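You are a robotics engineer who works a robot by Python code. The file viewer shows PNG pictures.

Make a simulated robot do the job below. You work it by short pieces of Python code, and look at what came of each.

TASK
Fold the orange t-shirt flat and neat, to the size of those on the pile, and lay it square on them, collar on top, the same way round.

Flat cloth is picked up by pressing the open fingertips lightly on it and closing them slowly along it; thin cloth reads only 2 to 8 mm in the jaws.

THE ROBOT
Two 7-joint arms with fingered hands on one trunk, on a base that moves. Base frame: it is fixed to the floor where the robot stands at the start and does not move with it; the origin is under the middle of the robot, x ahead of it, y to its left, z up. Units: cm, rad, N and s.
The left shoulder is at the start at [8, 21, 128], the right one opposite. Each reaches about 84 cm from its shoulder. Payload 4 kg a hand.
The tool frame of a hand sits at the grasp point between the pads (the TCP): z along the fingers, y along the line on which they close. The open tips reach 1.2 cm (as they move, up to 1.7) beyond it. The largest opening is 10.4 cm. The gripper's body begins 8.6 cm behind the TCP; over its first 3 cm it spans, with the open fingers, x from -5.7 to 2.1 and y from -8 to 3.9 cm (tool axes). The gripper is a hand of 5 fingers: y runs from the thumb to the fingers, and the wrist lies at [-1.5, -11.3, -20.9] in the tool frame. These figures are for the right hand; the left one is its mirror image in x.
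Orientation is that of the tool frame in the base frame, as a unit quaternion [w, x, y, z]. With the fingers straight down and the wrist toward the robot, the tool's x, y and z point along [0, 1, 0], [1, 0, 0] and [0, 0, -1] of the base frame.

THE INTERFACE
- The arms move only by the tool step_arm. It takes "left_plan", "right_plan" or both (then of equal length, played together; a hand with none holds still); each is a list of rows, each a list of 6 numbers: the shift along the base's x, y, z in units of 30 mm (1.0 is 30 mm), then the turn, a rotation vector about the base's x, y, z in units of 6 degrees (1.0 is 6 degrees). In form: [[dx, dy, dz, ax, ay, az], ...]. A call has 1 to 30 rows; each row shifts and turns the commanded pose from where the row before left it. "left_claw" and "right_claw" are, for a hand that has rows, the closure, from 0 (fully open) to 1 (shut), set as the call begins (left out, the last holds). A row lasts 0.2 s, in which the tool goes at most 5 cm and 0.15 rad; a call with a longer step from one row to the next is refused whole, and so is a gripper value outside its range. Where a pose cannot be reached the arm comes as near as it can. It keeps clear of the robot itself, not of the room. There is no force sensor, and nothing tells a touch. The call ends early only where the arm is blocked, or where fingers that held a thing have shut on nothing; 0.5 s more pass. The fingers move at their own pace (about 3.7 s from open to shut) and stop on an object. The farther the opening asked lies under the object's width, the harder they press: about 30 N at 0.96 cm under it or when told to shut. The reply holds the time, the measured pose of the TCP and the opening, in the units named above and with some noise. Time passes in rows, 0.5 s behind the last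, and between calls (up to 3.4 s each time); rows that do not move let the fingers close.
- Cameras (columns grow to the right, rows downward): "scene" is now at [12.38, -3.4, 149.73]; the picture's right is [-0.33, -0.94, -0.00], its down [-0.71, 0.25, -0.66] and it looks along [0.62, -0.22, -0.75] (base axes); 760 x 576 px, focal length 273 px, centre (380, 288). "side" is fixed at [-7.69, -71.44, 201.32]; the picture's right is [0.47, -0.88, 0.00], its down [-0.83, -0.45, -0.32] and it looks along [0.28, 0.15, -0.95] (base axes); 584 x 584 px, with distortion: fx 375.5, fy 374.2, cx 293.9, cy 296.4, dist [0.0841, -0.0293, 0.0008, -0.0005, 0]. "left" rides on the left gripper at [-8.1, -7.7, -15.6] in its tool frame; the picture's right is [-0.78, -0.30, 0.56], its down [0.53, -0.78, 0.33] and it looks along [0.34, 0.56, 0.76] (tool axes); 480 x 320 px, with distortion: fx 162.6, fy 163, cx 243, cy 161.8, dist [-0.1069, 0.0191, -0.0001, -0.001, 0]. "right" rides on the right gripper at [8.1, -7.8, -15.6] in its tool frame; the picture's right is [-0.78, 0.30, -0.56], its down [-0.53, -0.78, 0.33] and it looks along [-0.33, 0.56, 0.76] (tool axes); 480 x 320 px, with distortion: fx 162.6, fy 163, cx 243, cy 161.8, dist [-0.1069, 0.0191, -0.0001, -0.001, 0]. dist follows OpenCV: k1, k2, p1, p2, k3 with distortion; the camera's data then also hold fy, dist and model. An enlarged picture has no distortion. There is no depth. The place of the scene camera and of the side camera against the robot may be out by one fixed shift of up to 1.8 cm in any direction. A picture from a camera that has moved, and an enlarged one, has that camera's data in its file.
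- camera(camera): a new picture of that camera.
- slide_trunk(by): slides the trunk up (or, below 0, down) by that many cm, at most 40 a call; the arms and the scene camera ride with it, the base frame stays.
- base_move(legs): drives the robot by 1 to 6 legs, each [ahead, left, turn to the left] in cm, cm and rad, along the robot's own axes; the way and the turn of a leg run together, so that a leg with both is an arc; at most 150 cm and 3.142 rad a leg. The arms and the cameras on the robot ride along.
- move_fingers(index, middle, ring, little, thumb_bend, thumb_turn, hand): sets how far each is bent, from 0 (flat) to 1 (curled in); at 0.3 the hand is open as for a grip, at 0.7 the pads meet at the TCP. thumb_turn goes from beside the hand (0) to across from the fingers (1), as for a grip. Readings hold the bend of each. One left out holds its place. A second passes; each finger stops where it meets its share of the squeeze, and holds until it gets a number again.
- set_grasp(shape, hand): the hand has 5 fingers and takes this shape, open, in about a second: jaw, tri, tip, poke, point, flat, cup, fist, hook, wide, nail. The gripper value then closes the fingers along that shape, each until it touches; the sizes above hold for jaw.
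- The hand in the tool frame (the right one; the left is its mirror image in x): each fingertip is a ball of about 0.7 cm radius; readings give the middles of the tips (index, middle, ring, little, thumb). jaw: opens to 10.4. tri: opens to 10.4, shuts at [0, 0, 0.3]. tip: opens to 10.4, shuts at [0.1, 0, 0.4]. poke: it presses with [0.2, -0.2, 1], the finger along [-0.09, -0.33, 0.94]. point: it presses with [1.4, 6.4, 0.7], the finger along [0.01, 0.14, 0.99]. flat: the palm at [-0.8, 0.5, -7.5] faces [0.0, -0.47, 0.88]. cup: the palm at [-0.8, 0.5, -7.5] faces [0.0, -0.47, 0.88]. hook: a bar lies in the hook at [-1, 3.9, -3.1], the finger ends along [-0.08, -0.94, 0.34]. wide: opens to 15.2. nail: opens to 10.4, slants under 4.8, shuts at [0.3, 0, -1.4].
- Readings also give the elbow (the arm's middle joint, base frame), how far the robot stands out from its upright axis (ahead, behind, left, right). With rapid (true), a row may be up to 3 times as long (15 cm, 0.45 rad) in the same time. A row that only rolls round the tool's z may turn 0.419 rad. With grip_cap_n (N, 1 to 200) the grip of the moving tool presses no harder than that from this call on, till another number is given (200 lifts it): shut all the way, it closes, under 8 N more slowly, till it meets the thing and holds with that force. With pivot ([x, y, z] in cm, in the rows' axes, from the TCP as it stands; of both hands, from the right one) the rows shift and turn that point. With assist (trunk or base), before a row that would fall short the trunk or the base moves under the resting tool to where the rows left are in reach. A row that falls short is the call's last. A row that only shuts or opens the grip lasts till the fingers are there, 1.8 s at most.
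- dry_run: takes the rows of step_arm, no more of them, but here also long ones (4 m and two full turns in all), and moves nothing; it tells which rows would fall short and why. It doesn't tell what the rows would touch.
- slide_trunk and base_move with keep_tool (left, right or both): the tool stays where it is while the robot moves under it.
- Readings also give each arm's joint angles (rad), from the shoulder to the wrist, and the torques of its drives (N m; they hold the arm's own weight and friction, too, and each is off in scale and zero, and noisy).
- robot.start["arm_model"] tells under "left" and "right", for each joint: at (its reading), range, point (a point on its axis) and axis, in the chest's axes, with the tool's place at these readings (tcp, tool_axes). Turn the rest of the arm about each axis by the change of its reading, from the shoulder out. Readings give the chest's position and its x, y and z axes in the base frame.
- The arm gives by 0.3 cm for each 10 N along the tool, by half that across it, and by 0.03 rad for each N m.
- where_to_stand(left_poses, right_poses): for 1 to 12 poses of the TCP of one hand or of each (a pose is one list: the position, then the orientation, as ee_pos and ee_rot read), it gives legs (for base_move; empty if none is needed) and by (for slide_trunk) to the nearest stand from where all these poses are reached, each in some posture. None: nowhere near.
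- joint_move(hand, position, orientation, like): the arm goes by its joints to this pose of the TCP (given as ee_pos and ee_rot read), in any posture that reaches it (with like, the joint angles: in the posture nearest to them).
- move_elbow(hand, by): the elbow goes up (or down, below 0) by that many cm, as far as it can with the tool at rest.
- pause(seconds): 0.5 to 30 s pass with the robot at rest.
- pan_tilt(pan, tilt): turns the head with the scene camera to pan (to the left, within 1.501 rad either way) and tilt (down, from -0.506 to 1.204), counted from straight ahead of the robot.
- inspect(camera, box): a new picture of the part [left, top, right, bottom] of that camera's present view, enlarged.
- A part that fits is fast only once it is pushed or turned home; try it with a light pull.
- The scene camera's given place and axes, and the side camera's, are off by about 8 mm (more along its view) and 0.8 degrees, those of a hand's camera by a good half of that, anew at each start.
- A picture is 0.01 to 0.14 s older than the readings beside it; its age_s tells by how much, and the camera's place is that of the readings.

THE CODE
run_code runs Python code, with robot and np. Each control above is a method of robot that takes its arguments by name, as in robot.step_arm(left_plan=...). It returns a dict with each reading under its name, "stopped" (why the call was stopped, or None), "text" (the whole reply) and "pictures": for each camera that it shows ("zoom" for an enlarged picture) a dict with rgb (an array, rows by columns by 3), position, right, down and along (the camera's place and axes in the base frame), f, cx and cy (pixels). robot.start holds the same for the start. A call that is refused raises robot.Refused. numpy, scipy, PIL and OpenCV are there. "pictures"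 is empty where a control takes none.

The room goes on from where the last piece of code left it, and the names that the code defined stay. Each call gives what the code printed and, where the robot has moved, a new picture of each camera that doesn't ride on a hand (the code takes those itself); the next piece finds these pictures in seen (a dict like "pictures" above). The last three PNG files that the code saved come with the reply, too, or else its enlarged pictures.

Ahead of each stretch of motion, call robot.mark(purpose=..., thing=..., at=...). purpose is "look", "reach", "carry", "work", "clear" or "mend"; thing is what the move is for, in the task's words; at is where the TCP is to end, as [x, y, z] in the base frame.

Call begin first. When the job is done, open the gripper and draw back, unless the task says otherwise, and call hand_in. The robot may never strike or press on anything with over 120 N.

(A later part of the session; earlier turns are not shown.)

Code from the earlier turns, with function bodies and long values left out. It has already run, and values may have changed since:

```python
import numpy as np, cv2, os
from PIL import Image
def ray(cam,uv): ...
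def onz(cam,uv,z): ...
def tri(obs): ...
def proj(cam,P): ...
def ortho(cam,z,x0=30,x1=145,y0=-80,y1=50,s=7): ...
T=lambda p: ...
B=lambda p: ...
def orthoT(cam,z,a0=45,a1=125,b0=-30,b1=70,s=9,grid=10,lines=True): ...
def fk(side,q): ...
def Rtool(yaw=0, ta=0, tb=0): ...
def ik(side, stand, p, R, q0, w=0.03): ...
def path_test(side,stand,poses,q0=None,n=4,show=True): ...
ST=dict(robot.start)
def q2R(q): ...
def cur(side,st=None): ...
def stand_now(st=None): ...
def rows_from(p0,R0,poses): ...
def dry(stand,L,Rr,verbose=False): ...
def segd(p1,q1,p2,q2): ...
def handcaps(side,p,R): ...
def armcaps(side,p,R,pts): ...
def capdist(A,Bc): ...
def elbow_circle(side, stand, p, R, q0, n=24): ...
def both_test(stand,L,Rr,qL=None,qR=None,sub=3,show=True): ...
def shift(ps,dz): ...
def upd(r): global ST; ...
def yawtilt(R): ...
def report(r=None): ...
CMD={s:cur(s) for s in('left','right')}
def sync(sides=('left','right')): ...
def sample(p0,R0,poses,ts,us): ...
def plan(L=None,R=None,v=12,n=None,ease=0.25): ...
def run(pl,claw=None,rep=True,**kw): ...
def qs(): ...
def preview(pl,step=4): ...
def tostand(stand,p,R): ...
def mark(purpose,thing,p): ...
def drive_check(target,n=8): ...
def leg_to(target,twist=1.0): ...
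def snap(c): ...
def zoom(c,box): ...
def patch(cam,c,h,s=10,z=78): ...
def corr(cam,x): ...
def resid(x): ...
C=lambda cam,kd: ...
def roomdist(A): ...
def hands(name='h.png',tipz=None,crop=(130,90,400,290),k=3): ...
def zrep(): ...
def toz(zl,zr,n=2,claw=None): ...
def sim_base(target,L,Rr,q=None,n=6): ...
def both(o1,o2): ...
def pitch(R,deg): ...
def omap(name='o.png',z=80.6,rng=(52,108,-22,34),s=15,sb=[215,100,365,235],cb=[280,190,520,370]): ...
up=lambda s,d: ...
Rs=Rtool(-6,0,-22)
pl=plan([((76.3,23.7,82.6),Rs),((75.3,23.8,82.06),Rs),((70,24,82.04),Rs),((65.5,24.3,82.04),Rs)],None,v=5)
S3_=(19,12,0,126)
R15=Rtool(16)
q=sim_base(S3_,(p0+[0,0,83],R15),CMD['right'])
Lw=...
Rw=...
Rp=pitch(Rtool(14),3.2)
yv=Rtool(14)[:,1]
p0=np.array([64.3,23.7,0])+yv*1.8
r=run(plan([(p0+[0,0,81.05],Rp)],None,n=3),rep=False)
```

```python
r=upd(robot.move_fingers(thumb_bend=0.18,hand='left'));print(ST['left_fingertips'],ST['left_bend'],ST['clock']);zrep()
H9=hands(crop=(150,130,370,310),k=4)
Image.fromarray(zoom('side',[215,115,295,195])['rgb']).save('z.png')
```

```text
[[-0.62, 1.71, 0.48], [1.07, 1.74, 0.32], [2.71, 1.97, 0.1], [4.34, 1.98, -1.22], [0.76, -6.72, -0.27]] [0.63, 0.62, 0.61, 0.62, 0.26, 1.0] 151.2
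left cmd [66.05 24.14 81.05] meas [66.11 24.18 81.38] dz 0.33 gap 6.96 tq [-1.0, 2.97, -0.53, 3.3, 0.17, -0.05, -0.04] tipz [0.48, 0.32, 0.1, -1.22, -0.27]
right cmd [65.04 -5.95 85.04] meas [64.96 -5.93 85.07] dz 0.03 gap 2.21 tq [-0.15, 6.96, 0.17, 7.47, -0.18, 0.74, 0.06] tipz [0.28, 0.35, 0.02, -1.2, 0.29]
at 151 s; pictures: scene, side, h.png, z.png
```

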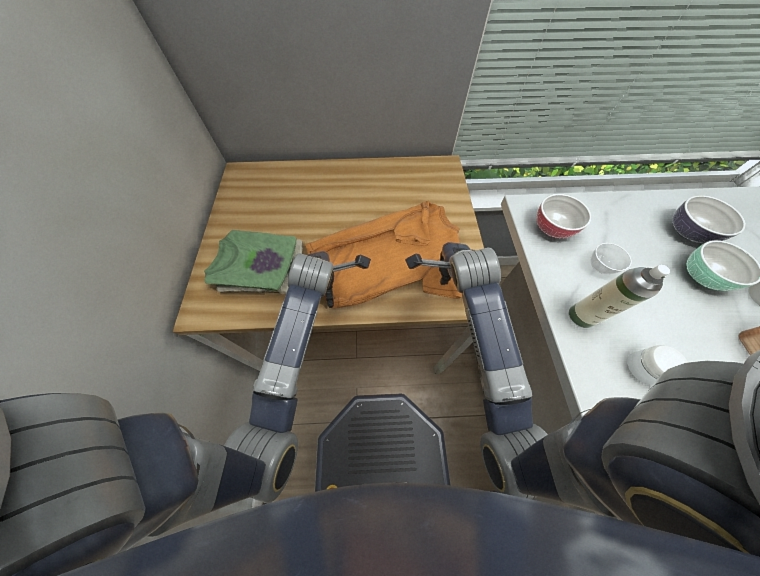

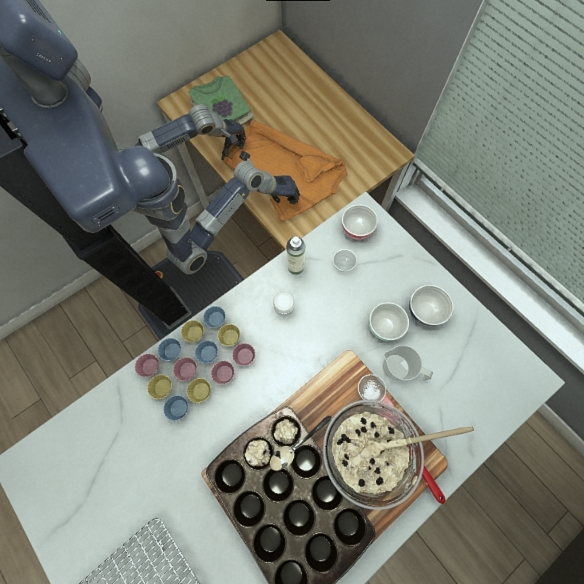

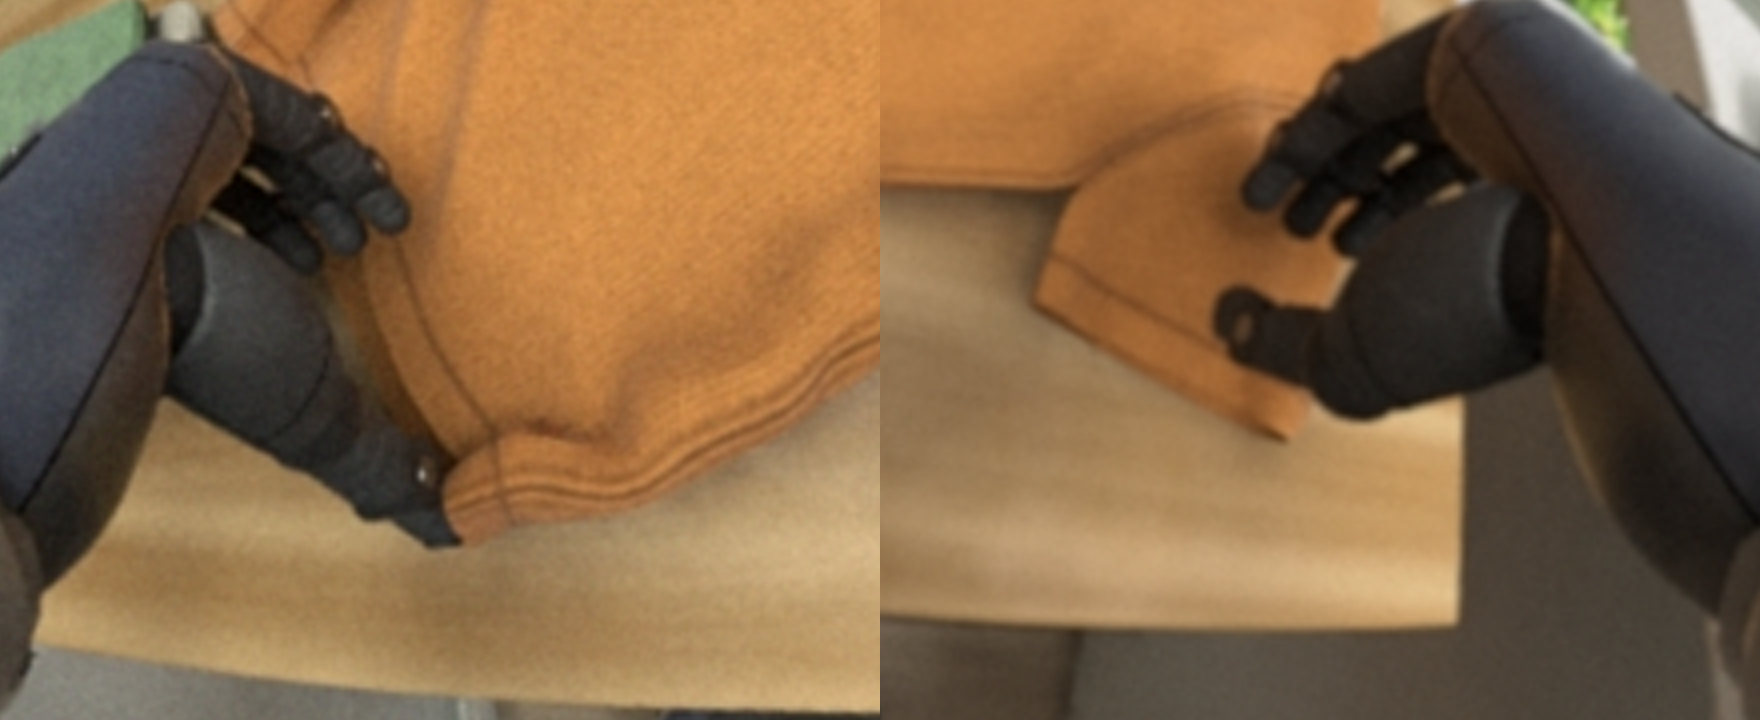

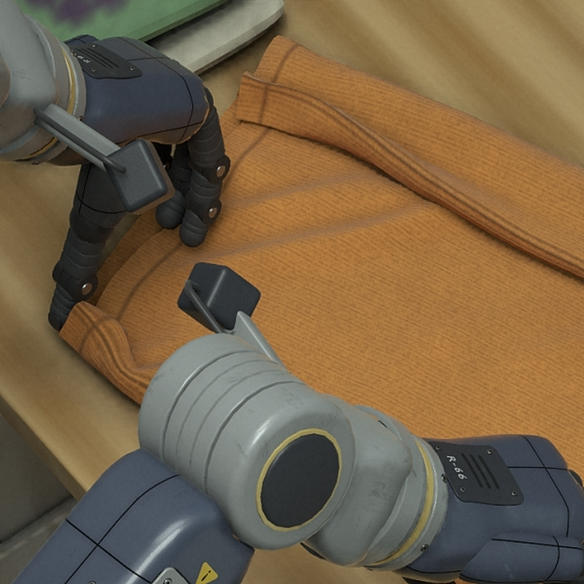

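```python
R20=Rtool(18);yv=R20[:,1];xv=R20[:,0]
p1=p0-xv*1.9-yv*0.6
r=run(plan([up('left',2.8)],None,n=3),rep=False)
r=run(plan([(p1+[0,0,83.8],pitch(R20,1.2))],None,n=9),claw=0.9)
Zs,Zw=omap(sb=[215,110,305,200],z=80.9,rng=(52,84,5,34),s=25,cb=[280,220,420,330])
H9=hands(crop=(150,130,370,310),k=4,tipz=80.5)
```

```text
left [65.99 22.14 83.86] yaw/tilt 17.9 1.1 gap 1.12 elbow [28. 30. 96.] q [-0.98  0.15  0.63  1.68 -0.47 -1.3   0.66] room 26 upper-wall
right [64.98 -5.93 85.07] yaw/tilt -11.9 0.0 gap 2.21 elbow [25. -9. 96.] q [-0.61  0.01  0.46  1.83 -0.23 -1.24  0.36] room 11 upper-counter
stand [ 19.1  11.7   0.2 126. ] self 2 cam-cam t 154.6
at 155 s; pictures: scene, side, o.png, h.png
```

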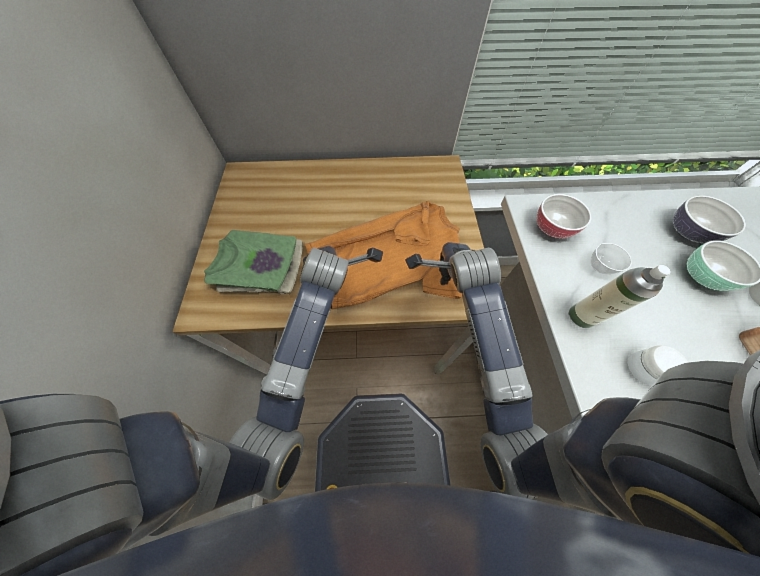

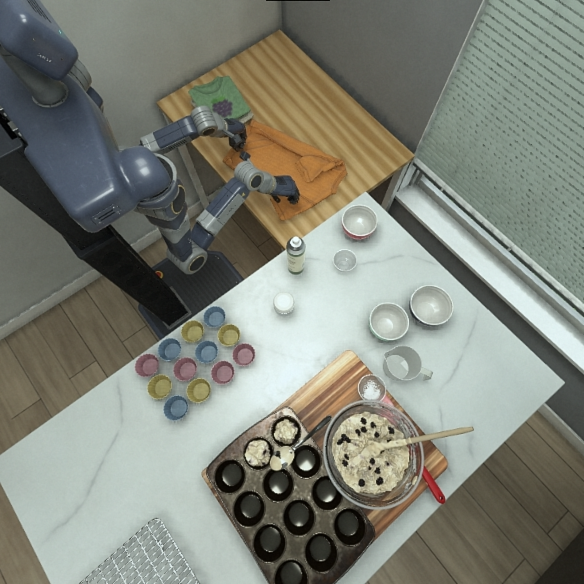

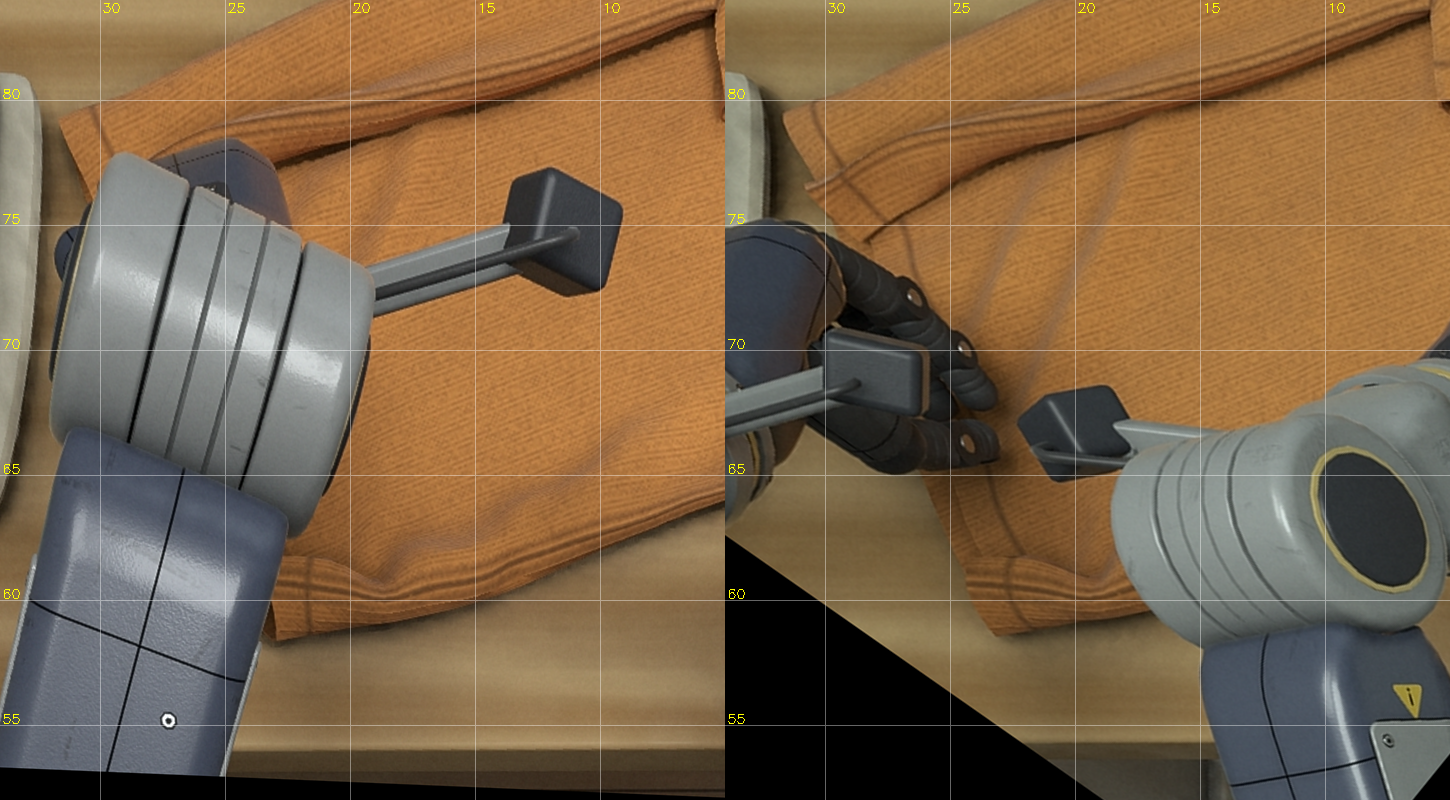

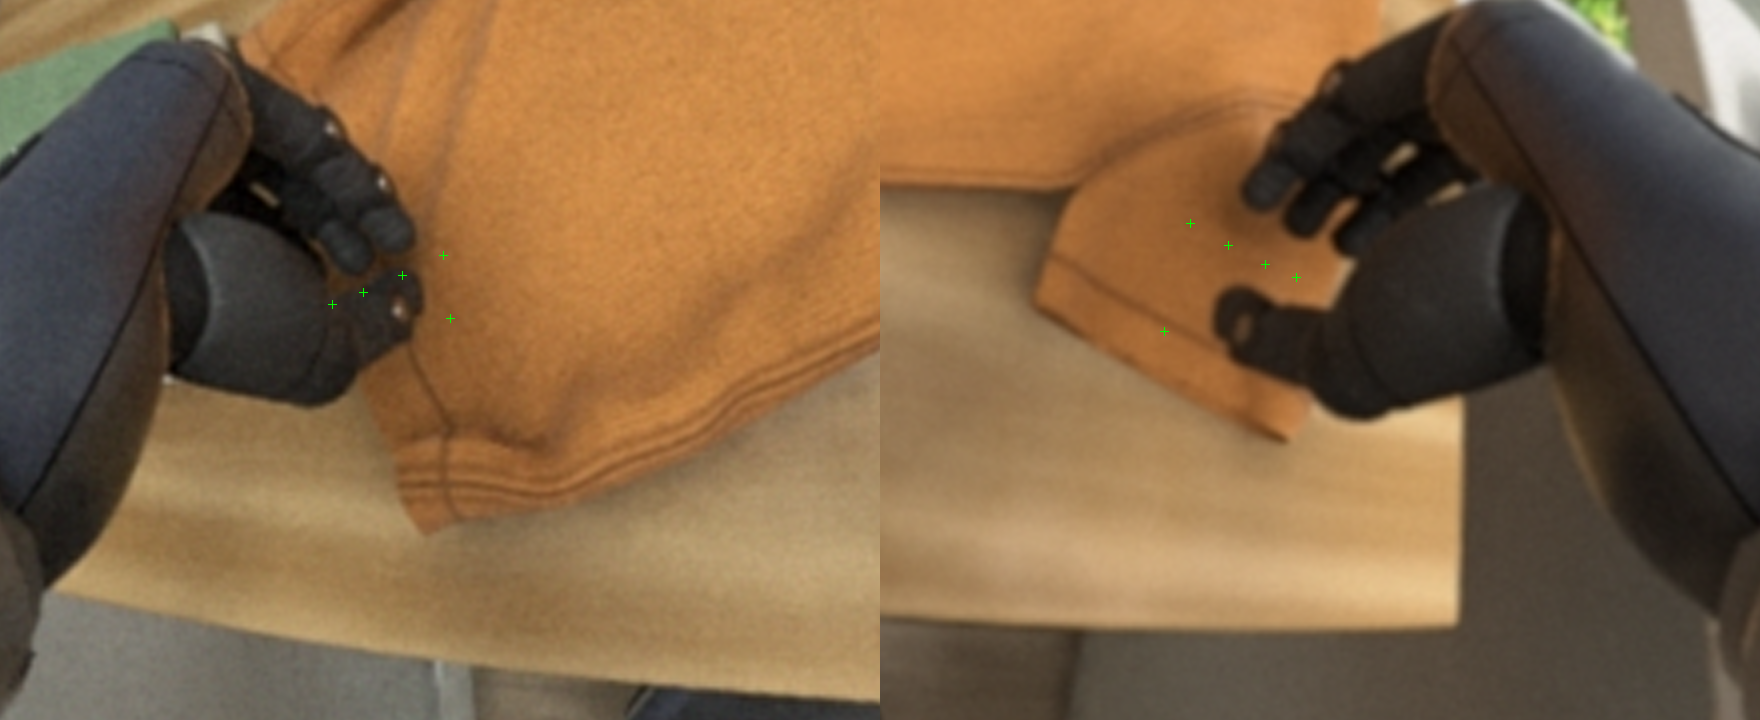

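```python
R8=Rtool(9);yv=R8[:,1]
p1=np.array([64.2,22.3,0])
r=run(plan([(p1+[0,0,82.2],pitch(R8,2.2)),(p1+[0,0,81.05],pitch(R8,2.5))],None,n=5),rep=False);zrep()
r=run(plan([(p1-yv*4.0+[0,0,81.02],pitch(R8,1.1))],None,n=15,ease=0.03),claw=0.12,rep=False);zrep()
Zs,Zw=omap(sb=[215,100,365,235],z=80.7,rng=(50,98,-20,36),s=15,cb=[270,180,500,340])
H9=hands(crop=(150,130,370,310),k=4)
```

```text
left cmd [64.2  22.3  81.05] meas [64.19 22.34 81.37] dz 0.32 gap 1.02 tq [-0.39, 3.16, 0.06, 3.67, 0.07, 0.03, -0.06] tipz [0.43, 0.35, 0.13, -1.17, 0.29]
right cmd [65.04 -5.95 85.04] meas [64.94 -5.92 85.08] dz 0.04 gap 2.21 tq [-0.04, 7.54, 0.28, 7.01, -0.19, 0.8, 0.03] tipz [0.28, 0.35, 0.02, -1.2, 0.29]
left cmd [60.25 21.67 81.02] meas [60.32 21.6  81.34] dz 0.32 gap 9.31 tq [-0.55, 0.62, 0.26, 3.85, -0.02, -0.37, 0.01] tipz [0.38, 0.38, -0.03, -1.71, 0.3]
right cmd [65.04 -5.95 85.04] meas [64.96 -5.93 85.08] dz 0.04 gap 2.21 tq [-0.08, 6.86, 0.17, 7.31, -0.18, 0.74, 0.07] tipz [0.28, 0.35, 0.02, -1.2, 0.29]
at 160 s; pictures: scene, side, o.png, h.png
```

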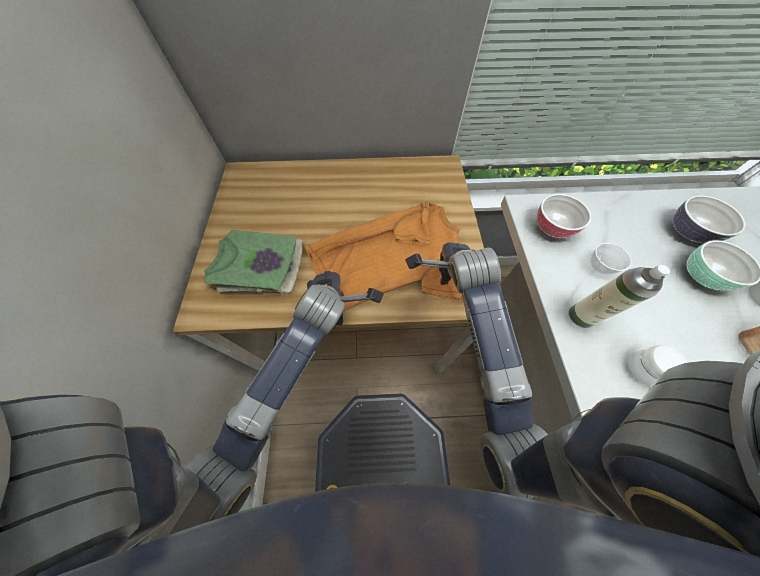

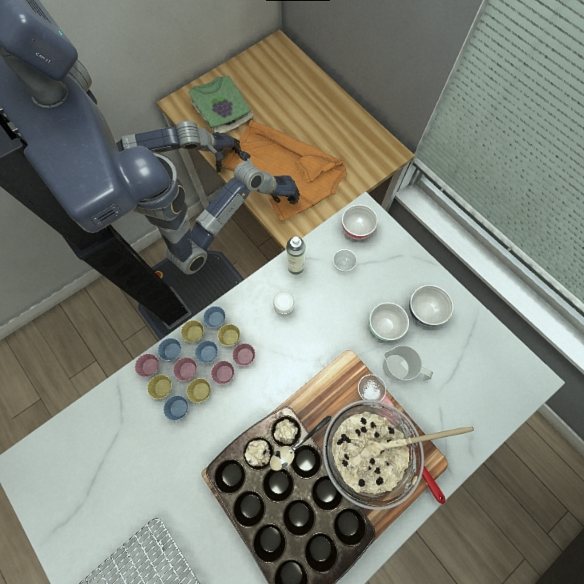

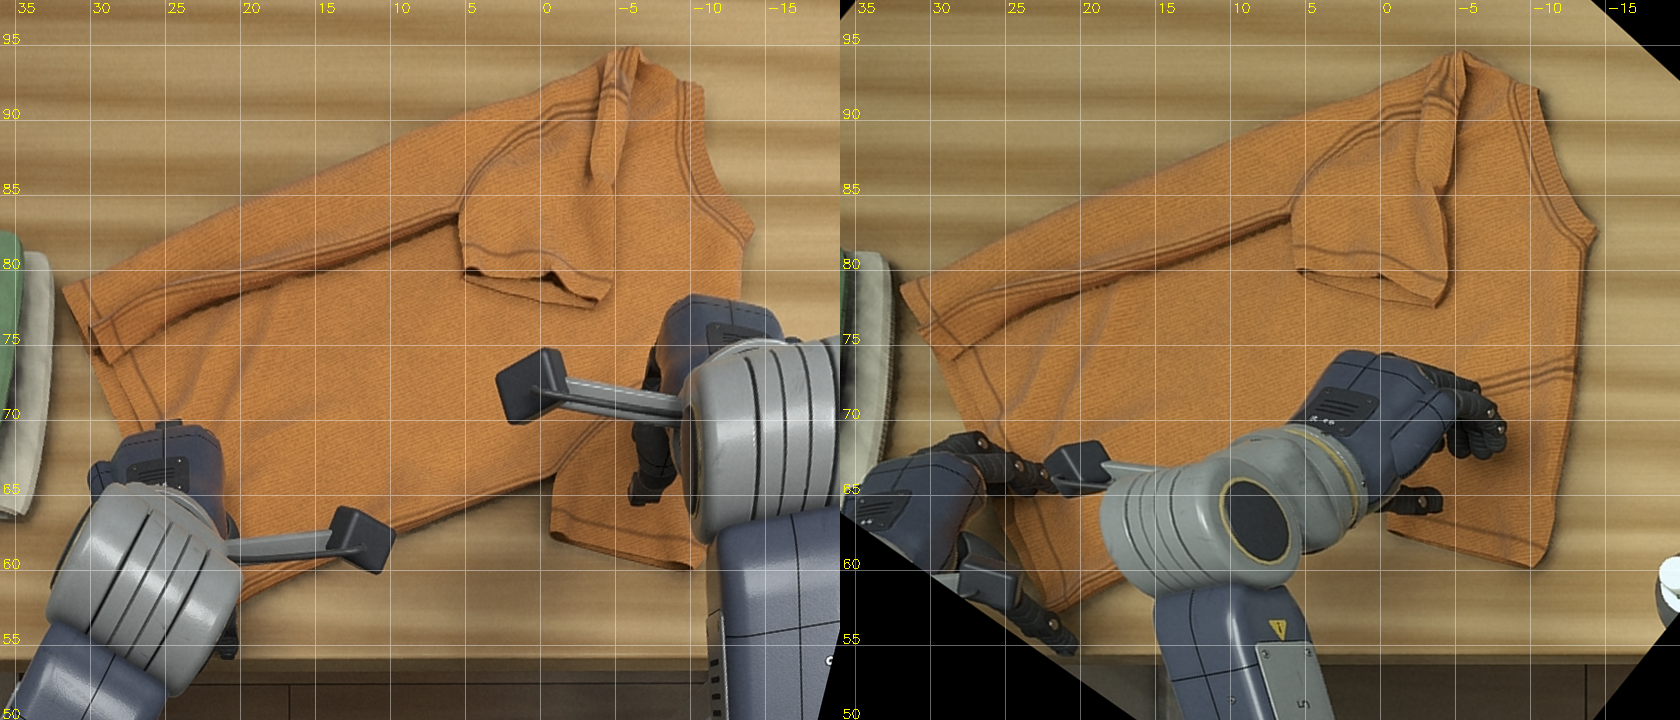

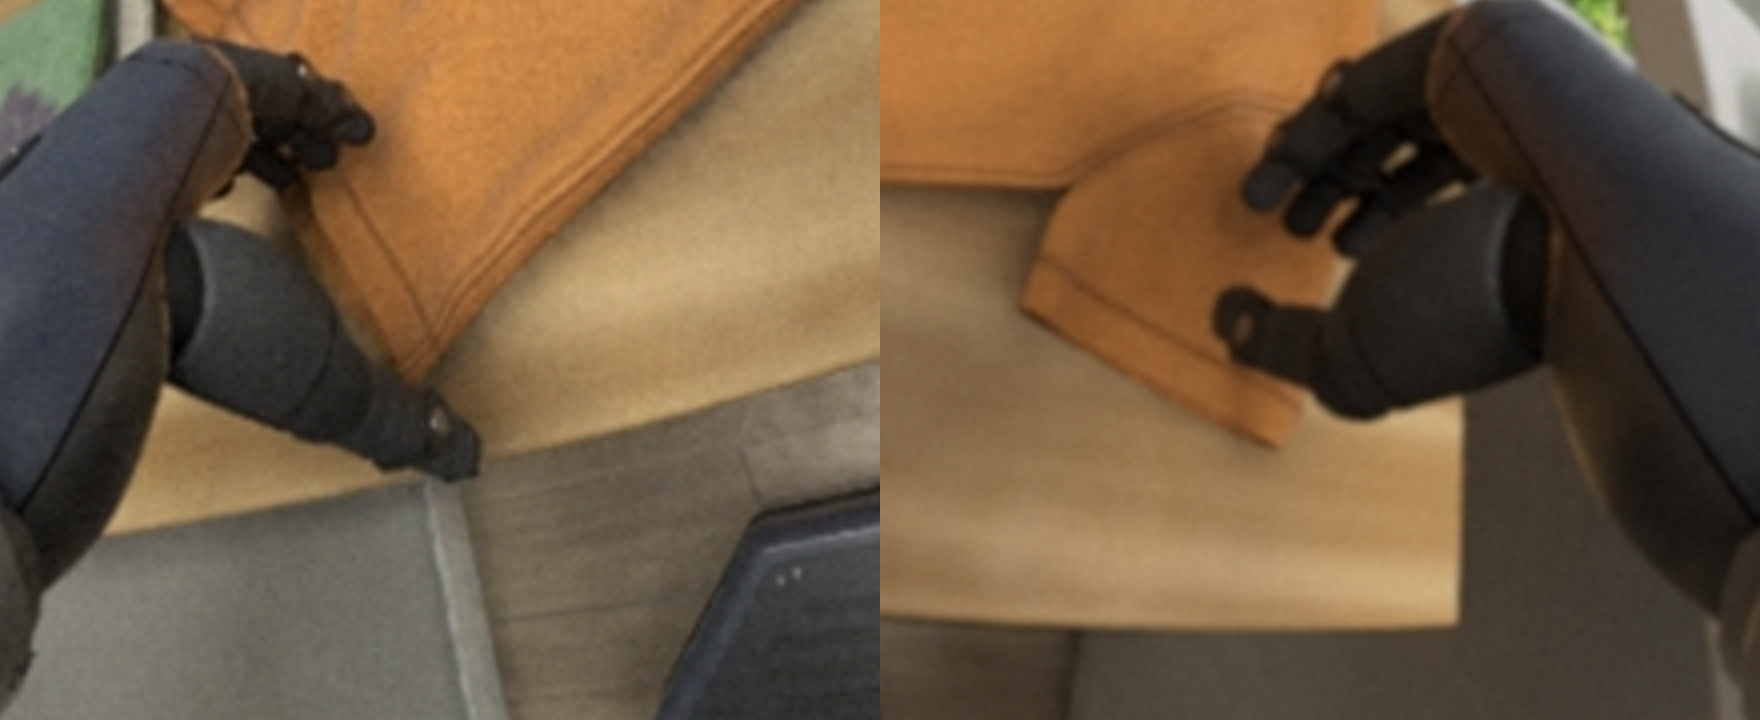

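```python
mark('reach','near hem corner and near sleeve of the orange t-shirt',(62.45,-8.35,81.15))
r=run(plan([up('left',2.4)],None,n=3),rep=False)
RL=Rtool(16);RR=Rtool(-9)
gL=np.array([59.5,20.5,0]);gR=np.array([62.45,-8.35,0])
pl=plan([(gL+[0,0,83.2],RL)],[(gR+[0,0,83.0],RR)],n=12)
r=run(pl,claw=0.79)
H9=hands(crop=(150,130,370,310),k=4,tipz=80.45)
```

```text
left [59.52 20.4  83.35] yaw/tilt 16.1 0.2 gap 2.31 elbow [25. 36. 96.] q [-1.07 -0.06  0.46  1.83 -0.48 -1.37  0.9 ] room 23 upper-wall
right [62.41 -8.34 83.02] yaw/tilt -9.1 0.1 gap 2.21 elbow [ 22. -11.  96.] q [-0.58 -0.13  0.48  1.87 -0.12 -1.13  0.3 ] room 10 upper-counter
stand [ 19.1  11.7   0.2 126. ] self 3 cam-cam t 163.7
at 164 s; pictures: scene, side, h.png
```

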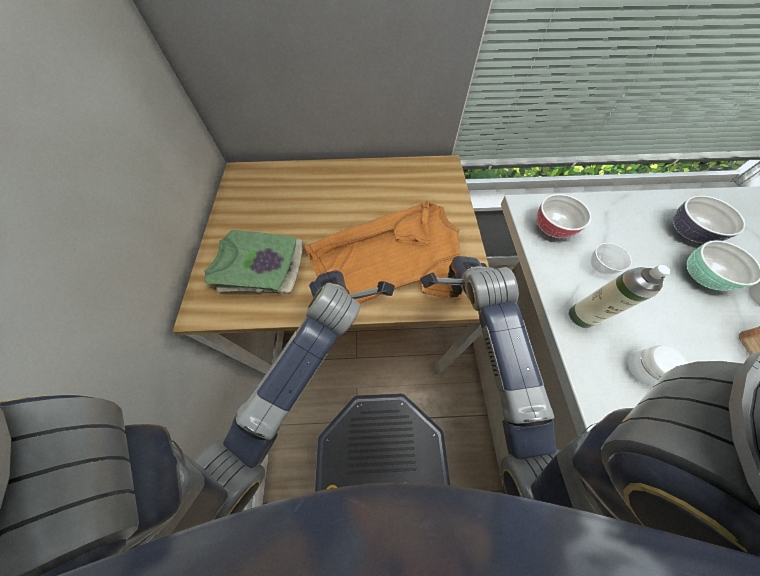

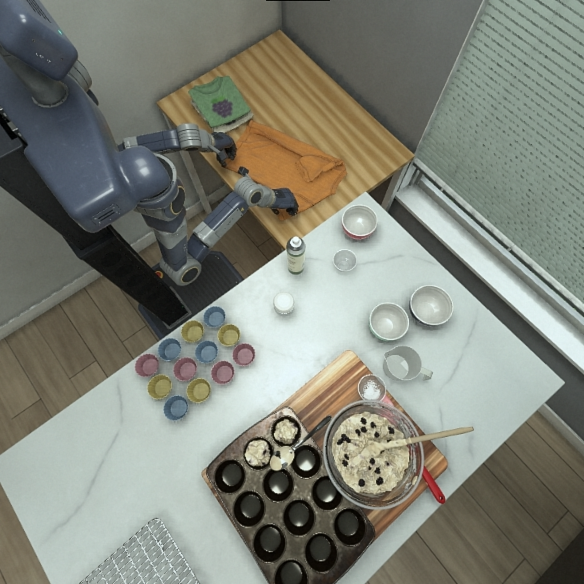

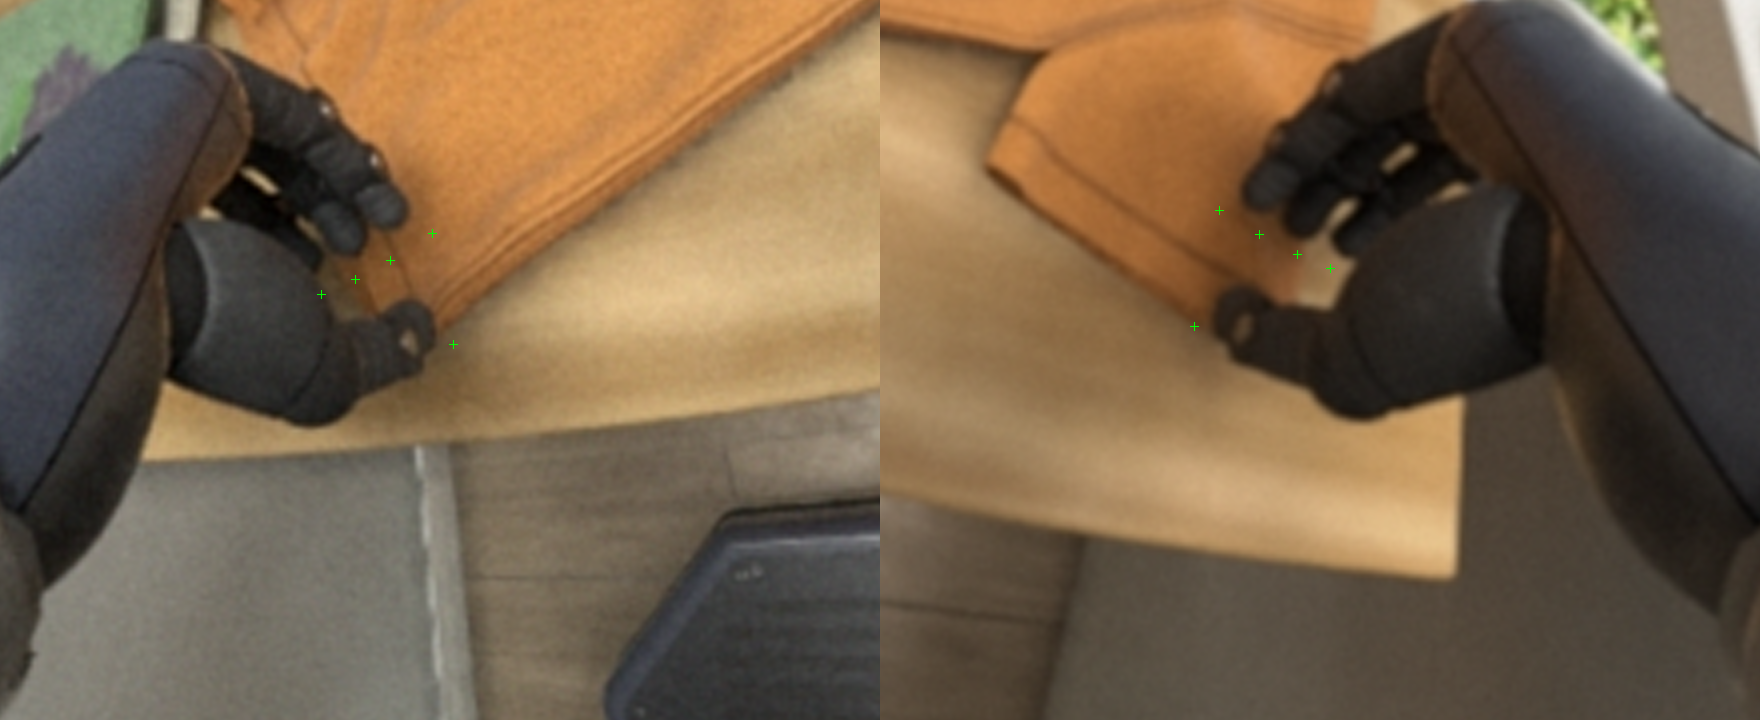

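```python
gL=gL+[0.2,0.2,0]
r=run(plan([(gL+[0,0,81.15],RL)],[(gR+[0,0,81.15],RR)],n=4),rep=False);zrep()
r=run(plan([(gL+[0.3,0.1,81.12],RL)],[(gR+[0.3,0,81.12],RR)],n=6),claw=1.0,rep=False);zrep()
H9=hands('h0.png',crop=(150,130,370,310),k=4)
Lw=[(gL+[0,0.6,82.0],Rtool(14)),((58.3,24.2,82.2),Rtool(0,0,6))]
Rw=[(gR+[-0.6,0,82.3],Rtool(-10)),((50.5,-4.8,82.5),Rtool(-20,0,8))]
pl=plan(Lw,Rw,v=6);preview(pl,6)
```

```text
left cmd [59.7  20.7  81.15] meas [59.7  20.62 81.33] dz 0.18 gap 2.31 tq [-0.51, 2.76, 0.59, 4.9, -0.7, 0.19, -0.06] tipz [0.34, 0.41, 0.02, -1.23, 0.31]
right cmd [62.45 -8.35 81.15] meas [62.42 -8.34 81.39] dz 0.24 gap 2.08 tq [-0.07, 3.05, 0.59, 5.12, -0.03, 0.19, -0.03] tipz [0.51, 0.35, 0.02, -1.2, 0.29]
left cmd [60.   20.8  81.12] meas [59.88 20.71 81.41] dz 0.29 gap 0.0 tq [-0.24, 2.21, 0.81, 4.52, -0.59, 0.27, 0.0] tipz [0.46, 0.5, 0.02, -1.19, 0.42]
right cmd [62.75 -8.35 81.12] meas [62.63 -8.29 81.41] dz 0.29 gap 0.0 tq [-0.09, 3.22, 0.42, 4.83, -0.08, 0.43, 0.07] tipz [0.35, 0.37, 0.0, -1.13, 0.38]
L [59. 22. 82.] e0.0 elb [23. 37. 97.] 21 upper-wall | R [59. -8. 82.] e0.0 elb [ 19. -13.  97.] 8 upper-counter | self 5 cam-cam q6 -1.2 -1.1
L [58. 24. 82.] e0.0 elb [22. 38. 97.] 21 upper-wall | R [52. -6. 82.] e0.0 elb [ 17. -16.  99.] 7 upper-counter | self 5 cam-cam q6 -1.2 -1.3
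L [58. 24. 82.] e0.0 elb [23. 37. 97.] 21 upper-wall | R [50. -5. 82.] e0.0 elb [ 16. -16.  99.] 7 upper-counter | self 5 cam-cam q6 -1.3 -1.4
15 rows: every row is in reach
at 168 s; pictures: scene, side, h0.png
```

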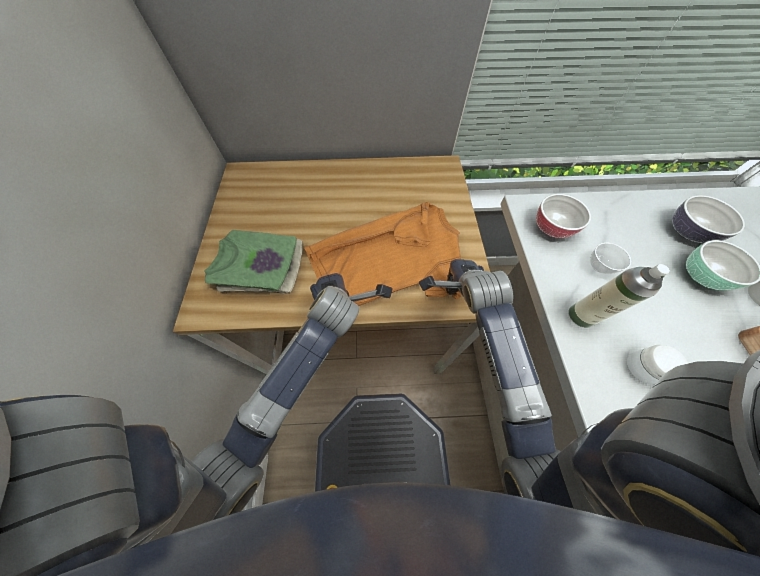

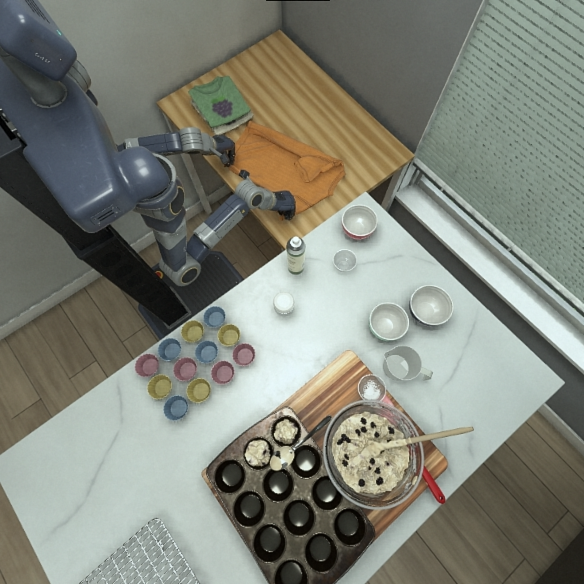

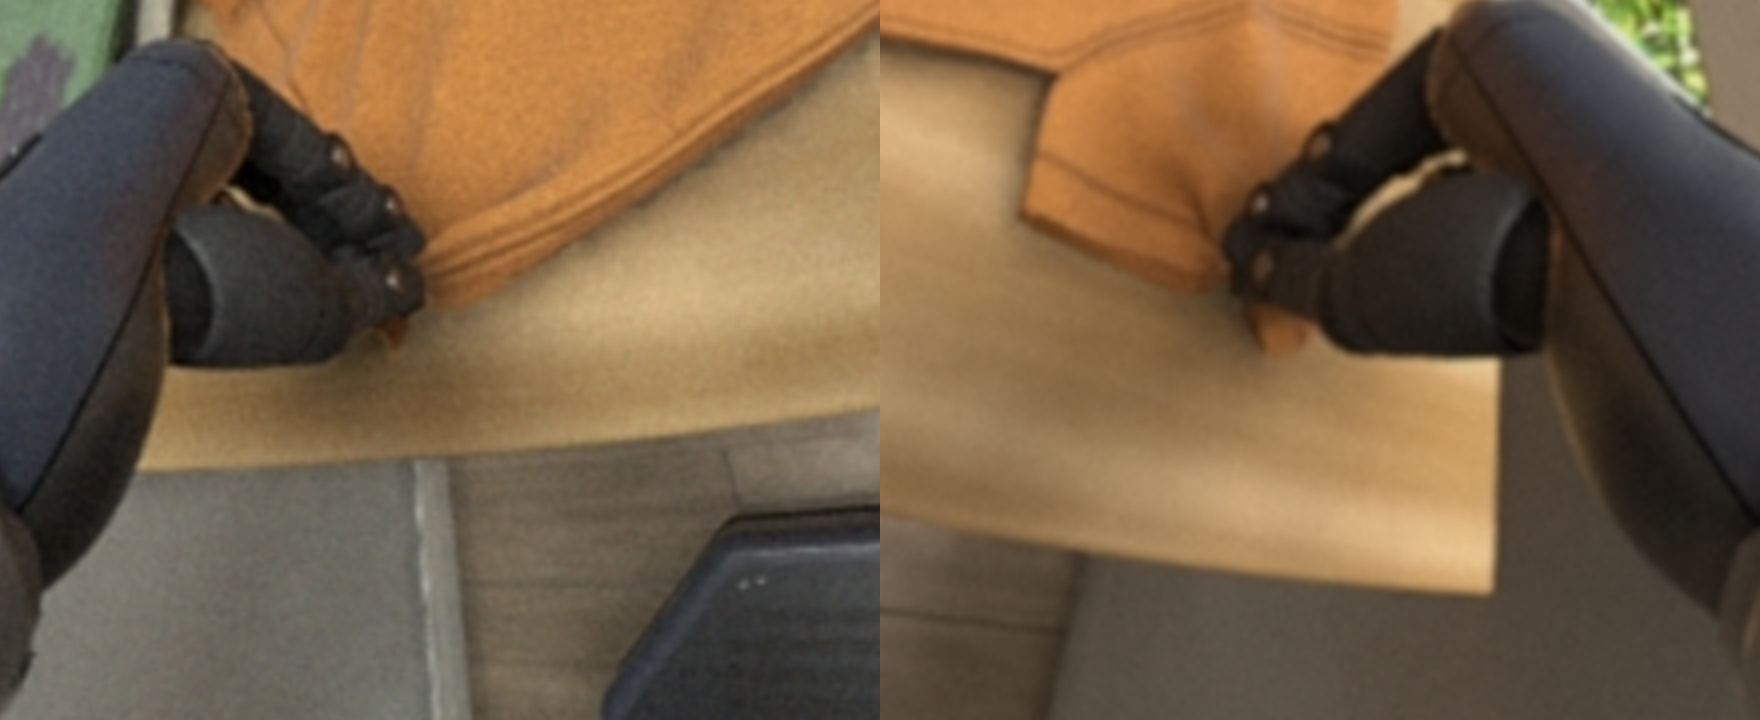

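```python
Lw=[(gL+[0.2,0.6,82.0],Rtool(14)),((59.3,24.2,82.2),Rtool(0,0,6))]
Rw=[(gR+[-0.6,0,82.3],Rtool(-10)),((51.5,-4.8,82.5),Rtool(-20,0,8))]
mark('work','square the orange t-shirt with the pile',(50,-4.8,82.5))
r=run(plan(Lw,Rw,v=6))
Zs,Zw=omap(sb=[215,110,355,240],z=80.7,rng=(44,92,-22,36),s=15,cb=[270,190,500,350])
H9=hands(crop=(100,60,420,320),k=3)
```

```text
left [59.34 24.1  82.34] yaw/tilt 0.1 5.9 gap 0.0 elbow [23. 36. 96.] q [-0.96 -0.12  0.6   1.87 -0.14 -1.27  0.39] room 22 upper-wall
right [51.43 -4.77 82.51] yaw/tilt -20.2 7.9 gap 0.0 elbow [ 17. -16.  98.] q [-0.62 -0.35  0.16  2.06 -0.35 -1.39  0.82] room 7 upper-counter
stand [ 19.1  11.7   0.2 126. ] self 4 cam-cam t 171.0
at 171 s; pictures: scene, side, o.png, h.png
```

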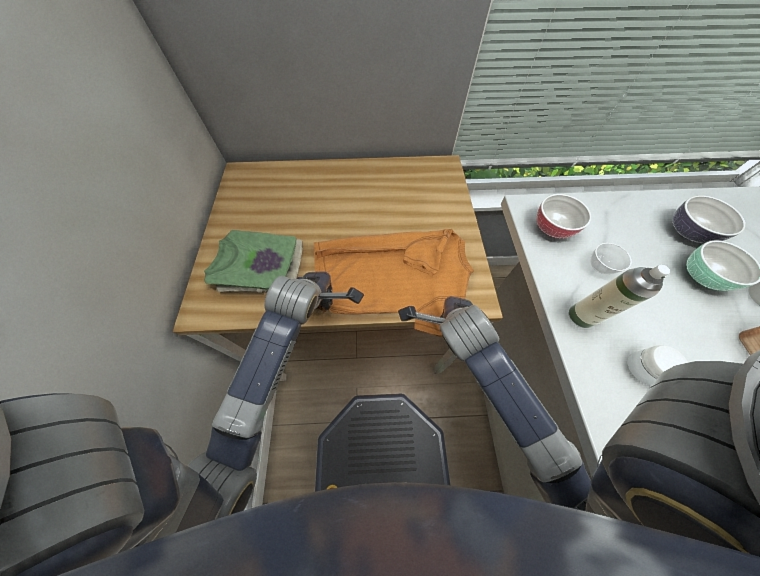

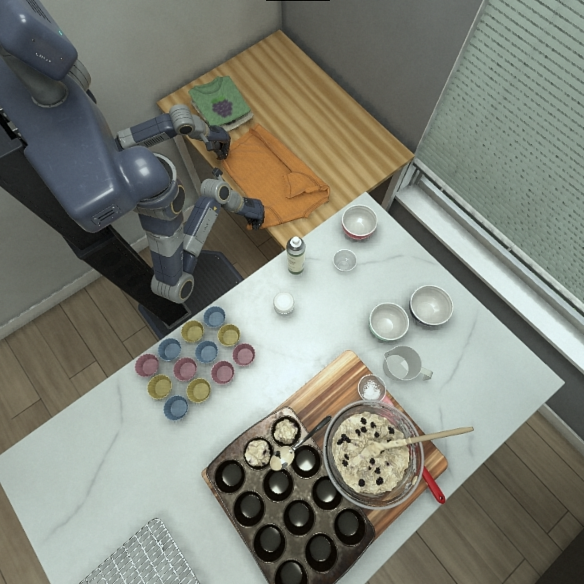

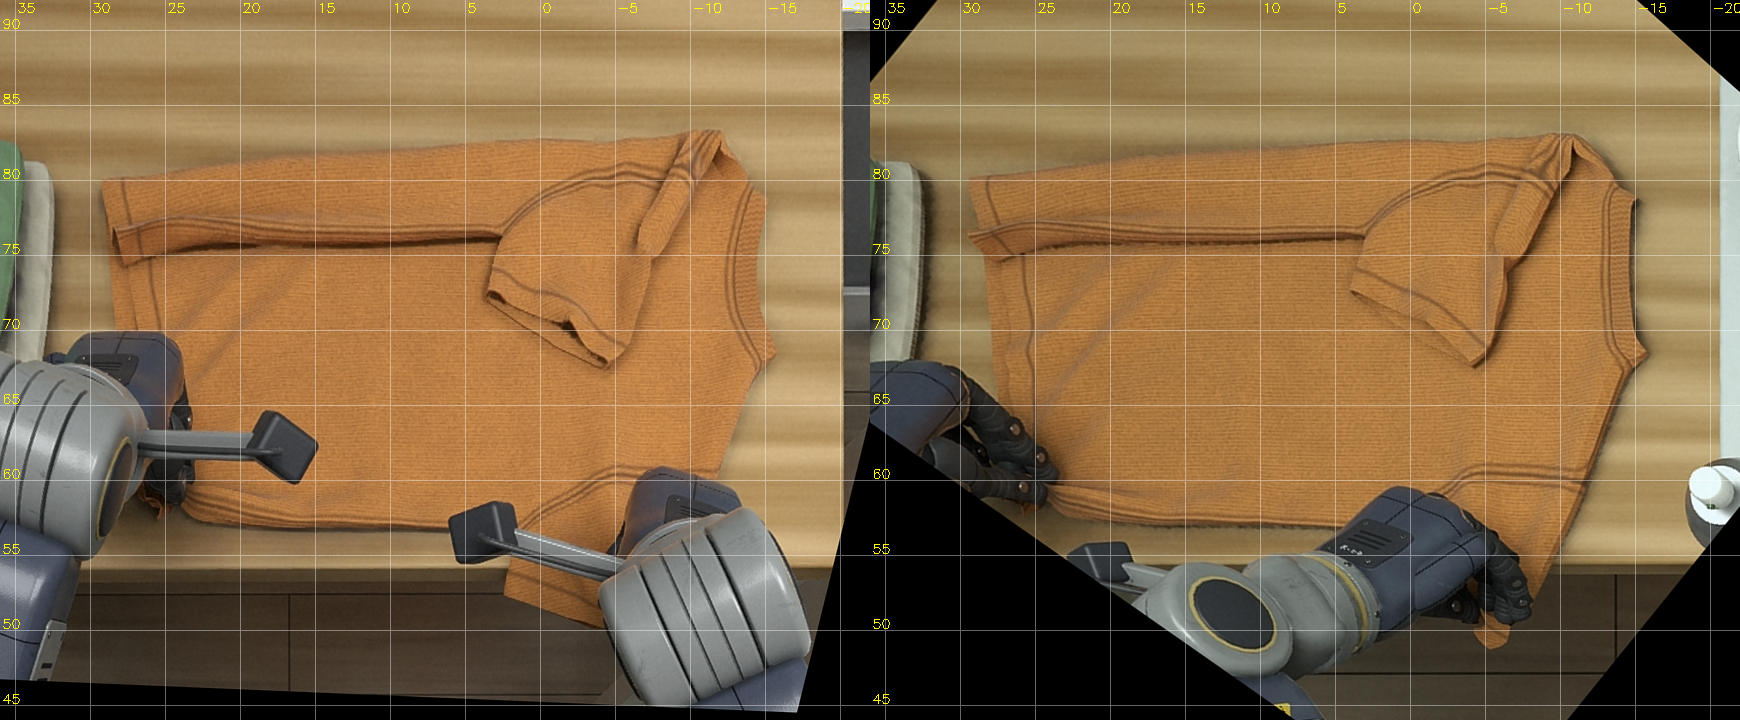

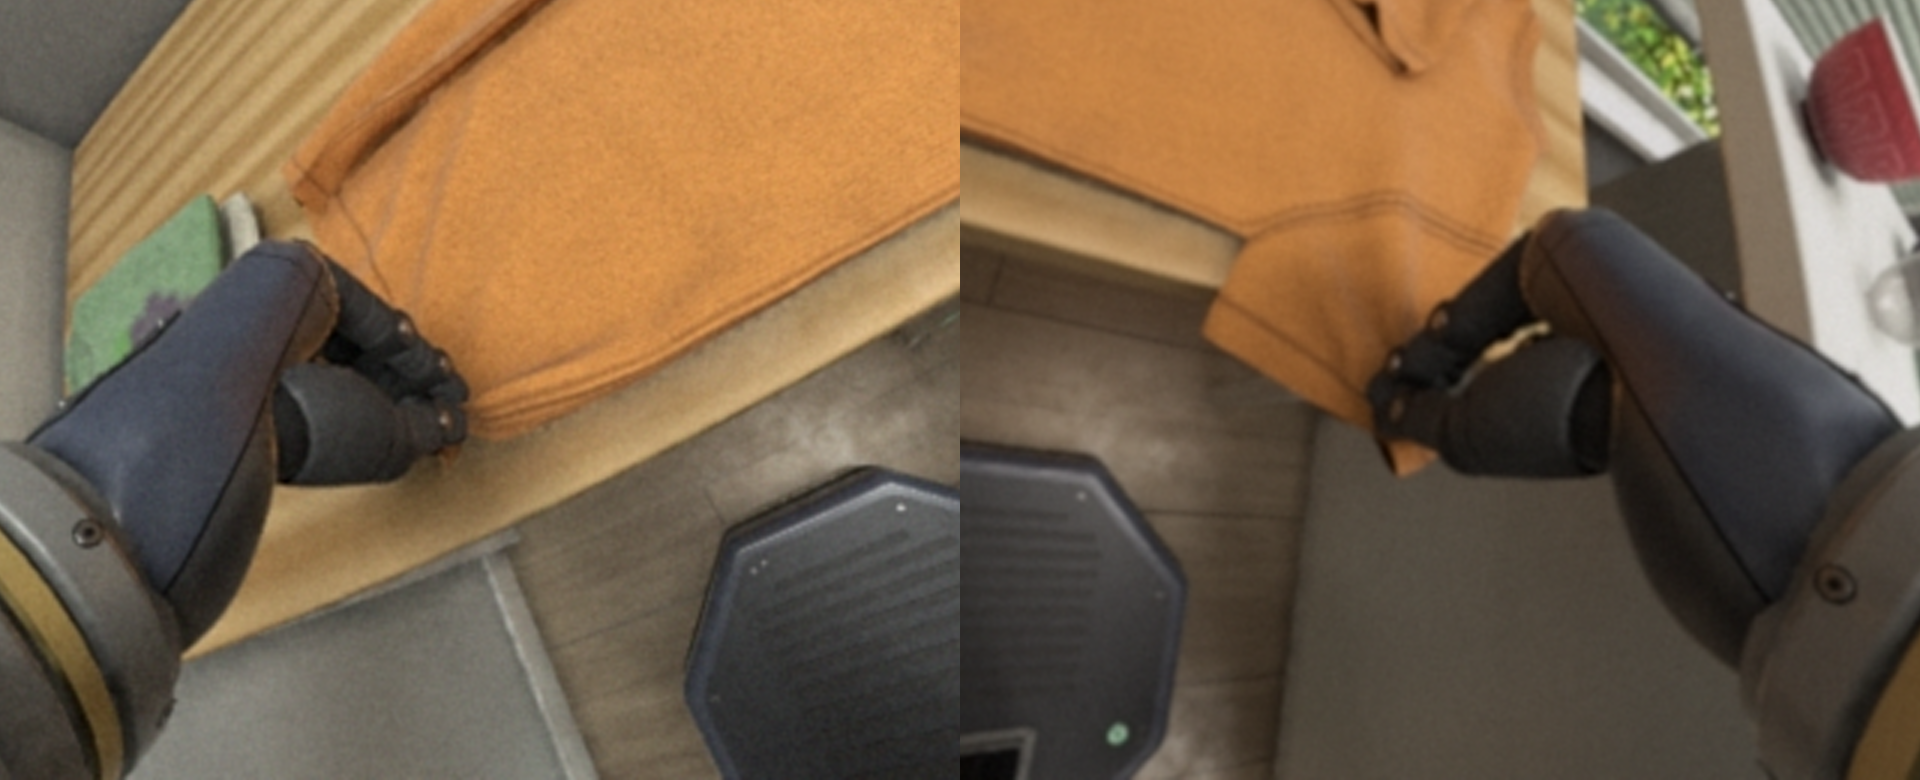

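```python
Lw=[((59.3,24.9,82.3),Rtool(0,0,8))];Rw=[((49.7,-4.3,82.6),Rtool(-20,0,8))]
r=run(plan(Lw,Rw,n=4),rep=False)
Zs,Zw=omap('o0.png',sb=[215,110,355,240],z=80.7,rng=(44,92,-22,36),s=15,cb=[270,190,500,350])
Lw=[((60.2,24.9,83.4),Rtool(0,0,15)),((62.6,24.9,84.4),Rtool(0,0,27)),((64.8,24.9,83.9),Rtool(0,0,38)),((66.0,24.9,82.8),Rtool(0,0,47))]
Rw=[((53,-4.3,87.5),Rtool(-14,0,12)),((62,-4.3,92),Rtool(-2,0,20)),((71,-4.3,88.5),Rtool(8,0,28)),((75.8,-4.3,84),Rtool(14,0,35))]
pl=plan(Lw,Rw,v=8);preview(pl)
```

```text
L [60. 25. 83.] e0.0 elb [25. 34. 96.] 25 upper-wall | R [51. -4. 84.] e0.0 elb [ 17. -16.  98.] 7 upper-counter | self 6 cam-cam q6 -1.4 -1.5
L [60. 25. 84.] e0.0 elb [28. 30. 96.] 26 upper-wall | R [54. -4. 88.] e0.0 elb [ 23. -11.  96.] 10 upper-counter | self 7 cam-cam q6 -1.5 -1.7
L [62. 25. 84.] e0.0 elb [32. 26. 97.] 26 upper-wall | R [60. -4. 92.] e0.0 elb [32. -6. 97.] 15 upper-counter | self 8 cam-cam q6 -1.7 -1.8
L [64. 25. 84.] e0.0 elb [36. 25. 99.] 26 upper-wall | R [66. -4. 91.] e0.0 elb [39. -5. 99.] 16 palm-counter | self 9 cam-cam q6 -1.7 -1.8
L [65. 25. 84.] e0.0 elb [ 40.  24. 101.] 26 upper-wall | R [72. -4. 88.] e0.0 elb [ 44.  -5. 102.] 15 palm-counter | self 9 cam-cam q6 -1.8 -1.7
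L [66. 25. 83.] e0.0 elb [ 43.  24. 102.] 26 upper-wall | R [75. -4. 85.] e0.0 elb [ 48.  -5. 105.] 15 palm-counter | self 10 cam-cam q6 -1.8 -1.6
L [66. 25. 83.] e0.0 elb [ 44.  24. 103.] 26 upper-wall | R [76. -4. 84.] e0.0 elb [ 49.  -6. 106.] 15 palm-counter | self 10 cam-cam q6 -1.8 -1.5
27 rows: every row is in reach
at 172 s; pictures: scene, side, o0.png
```

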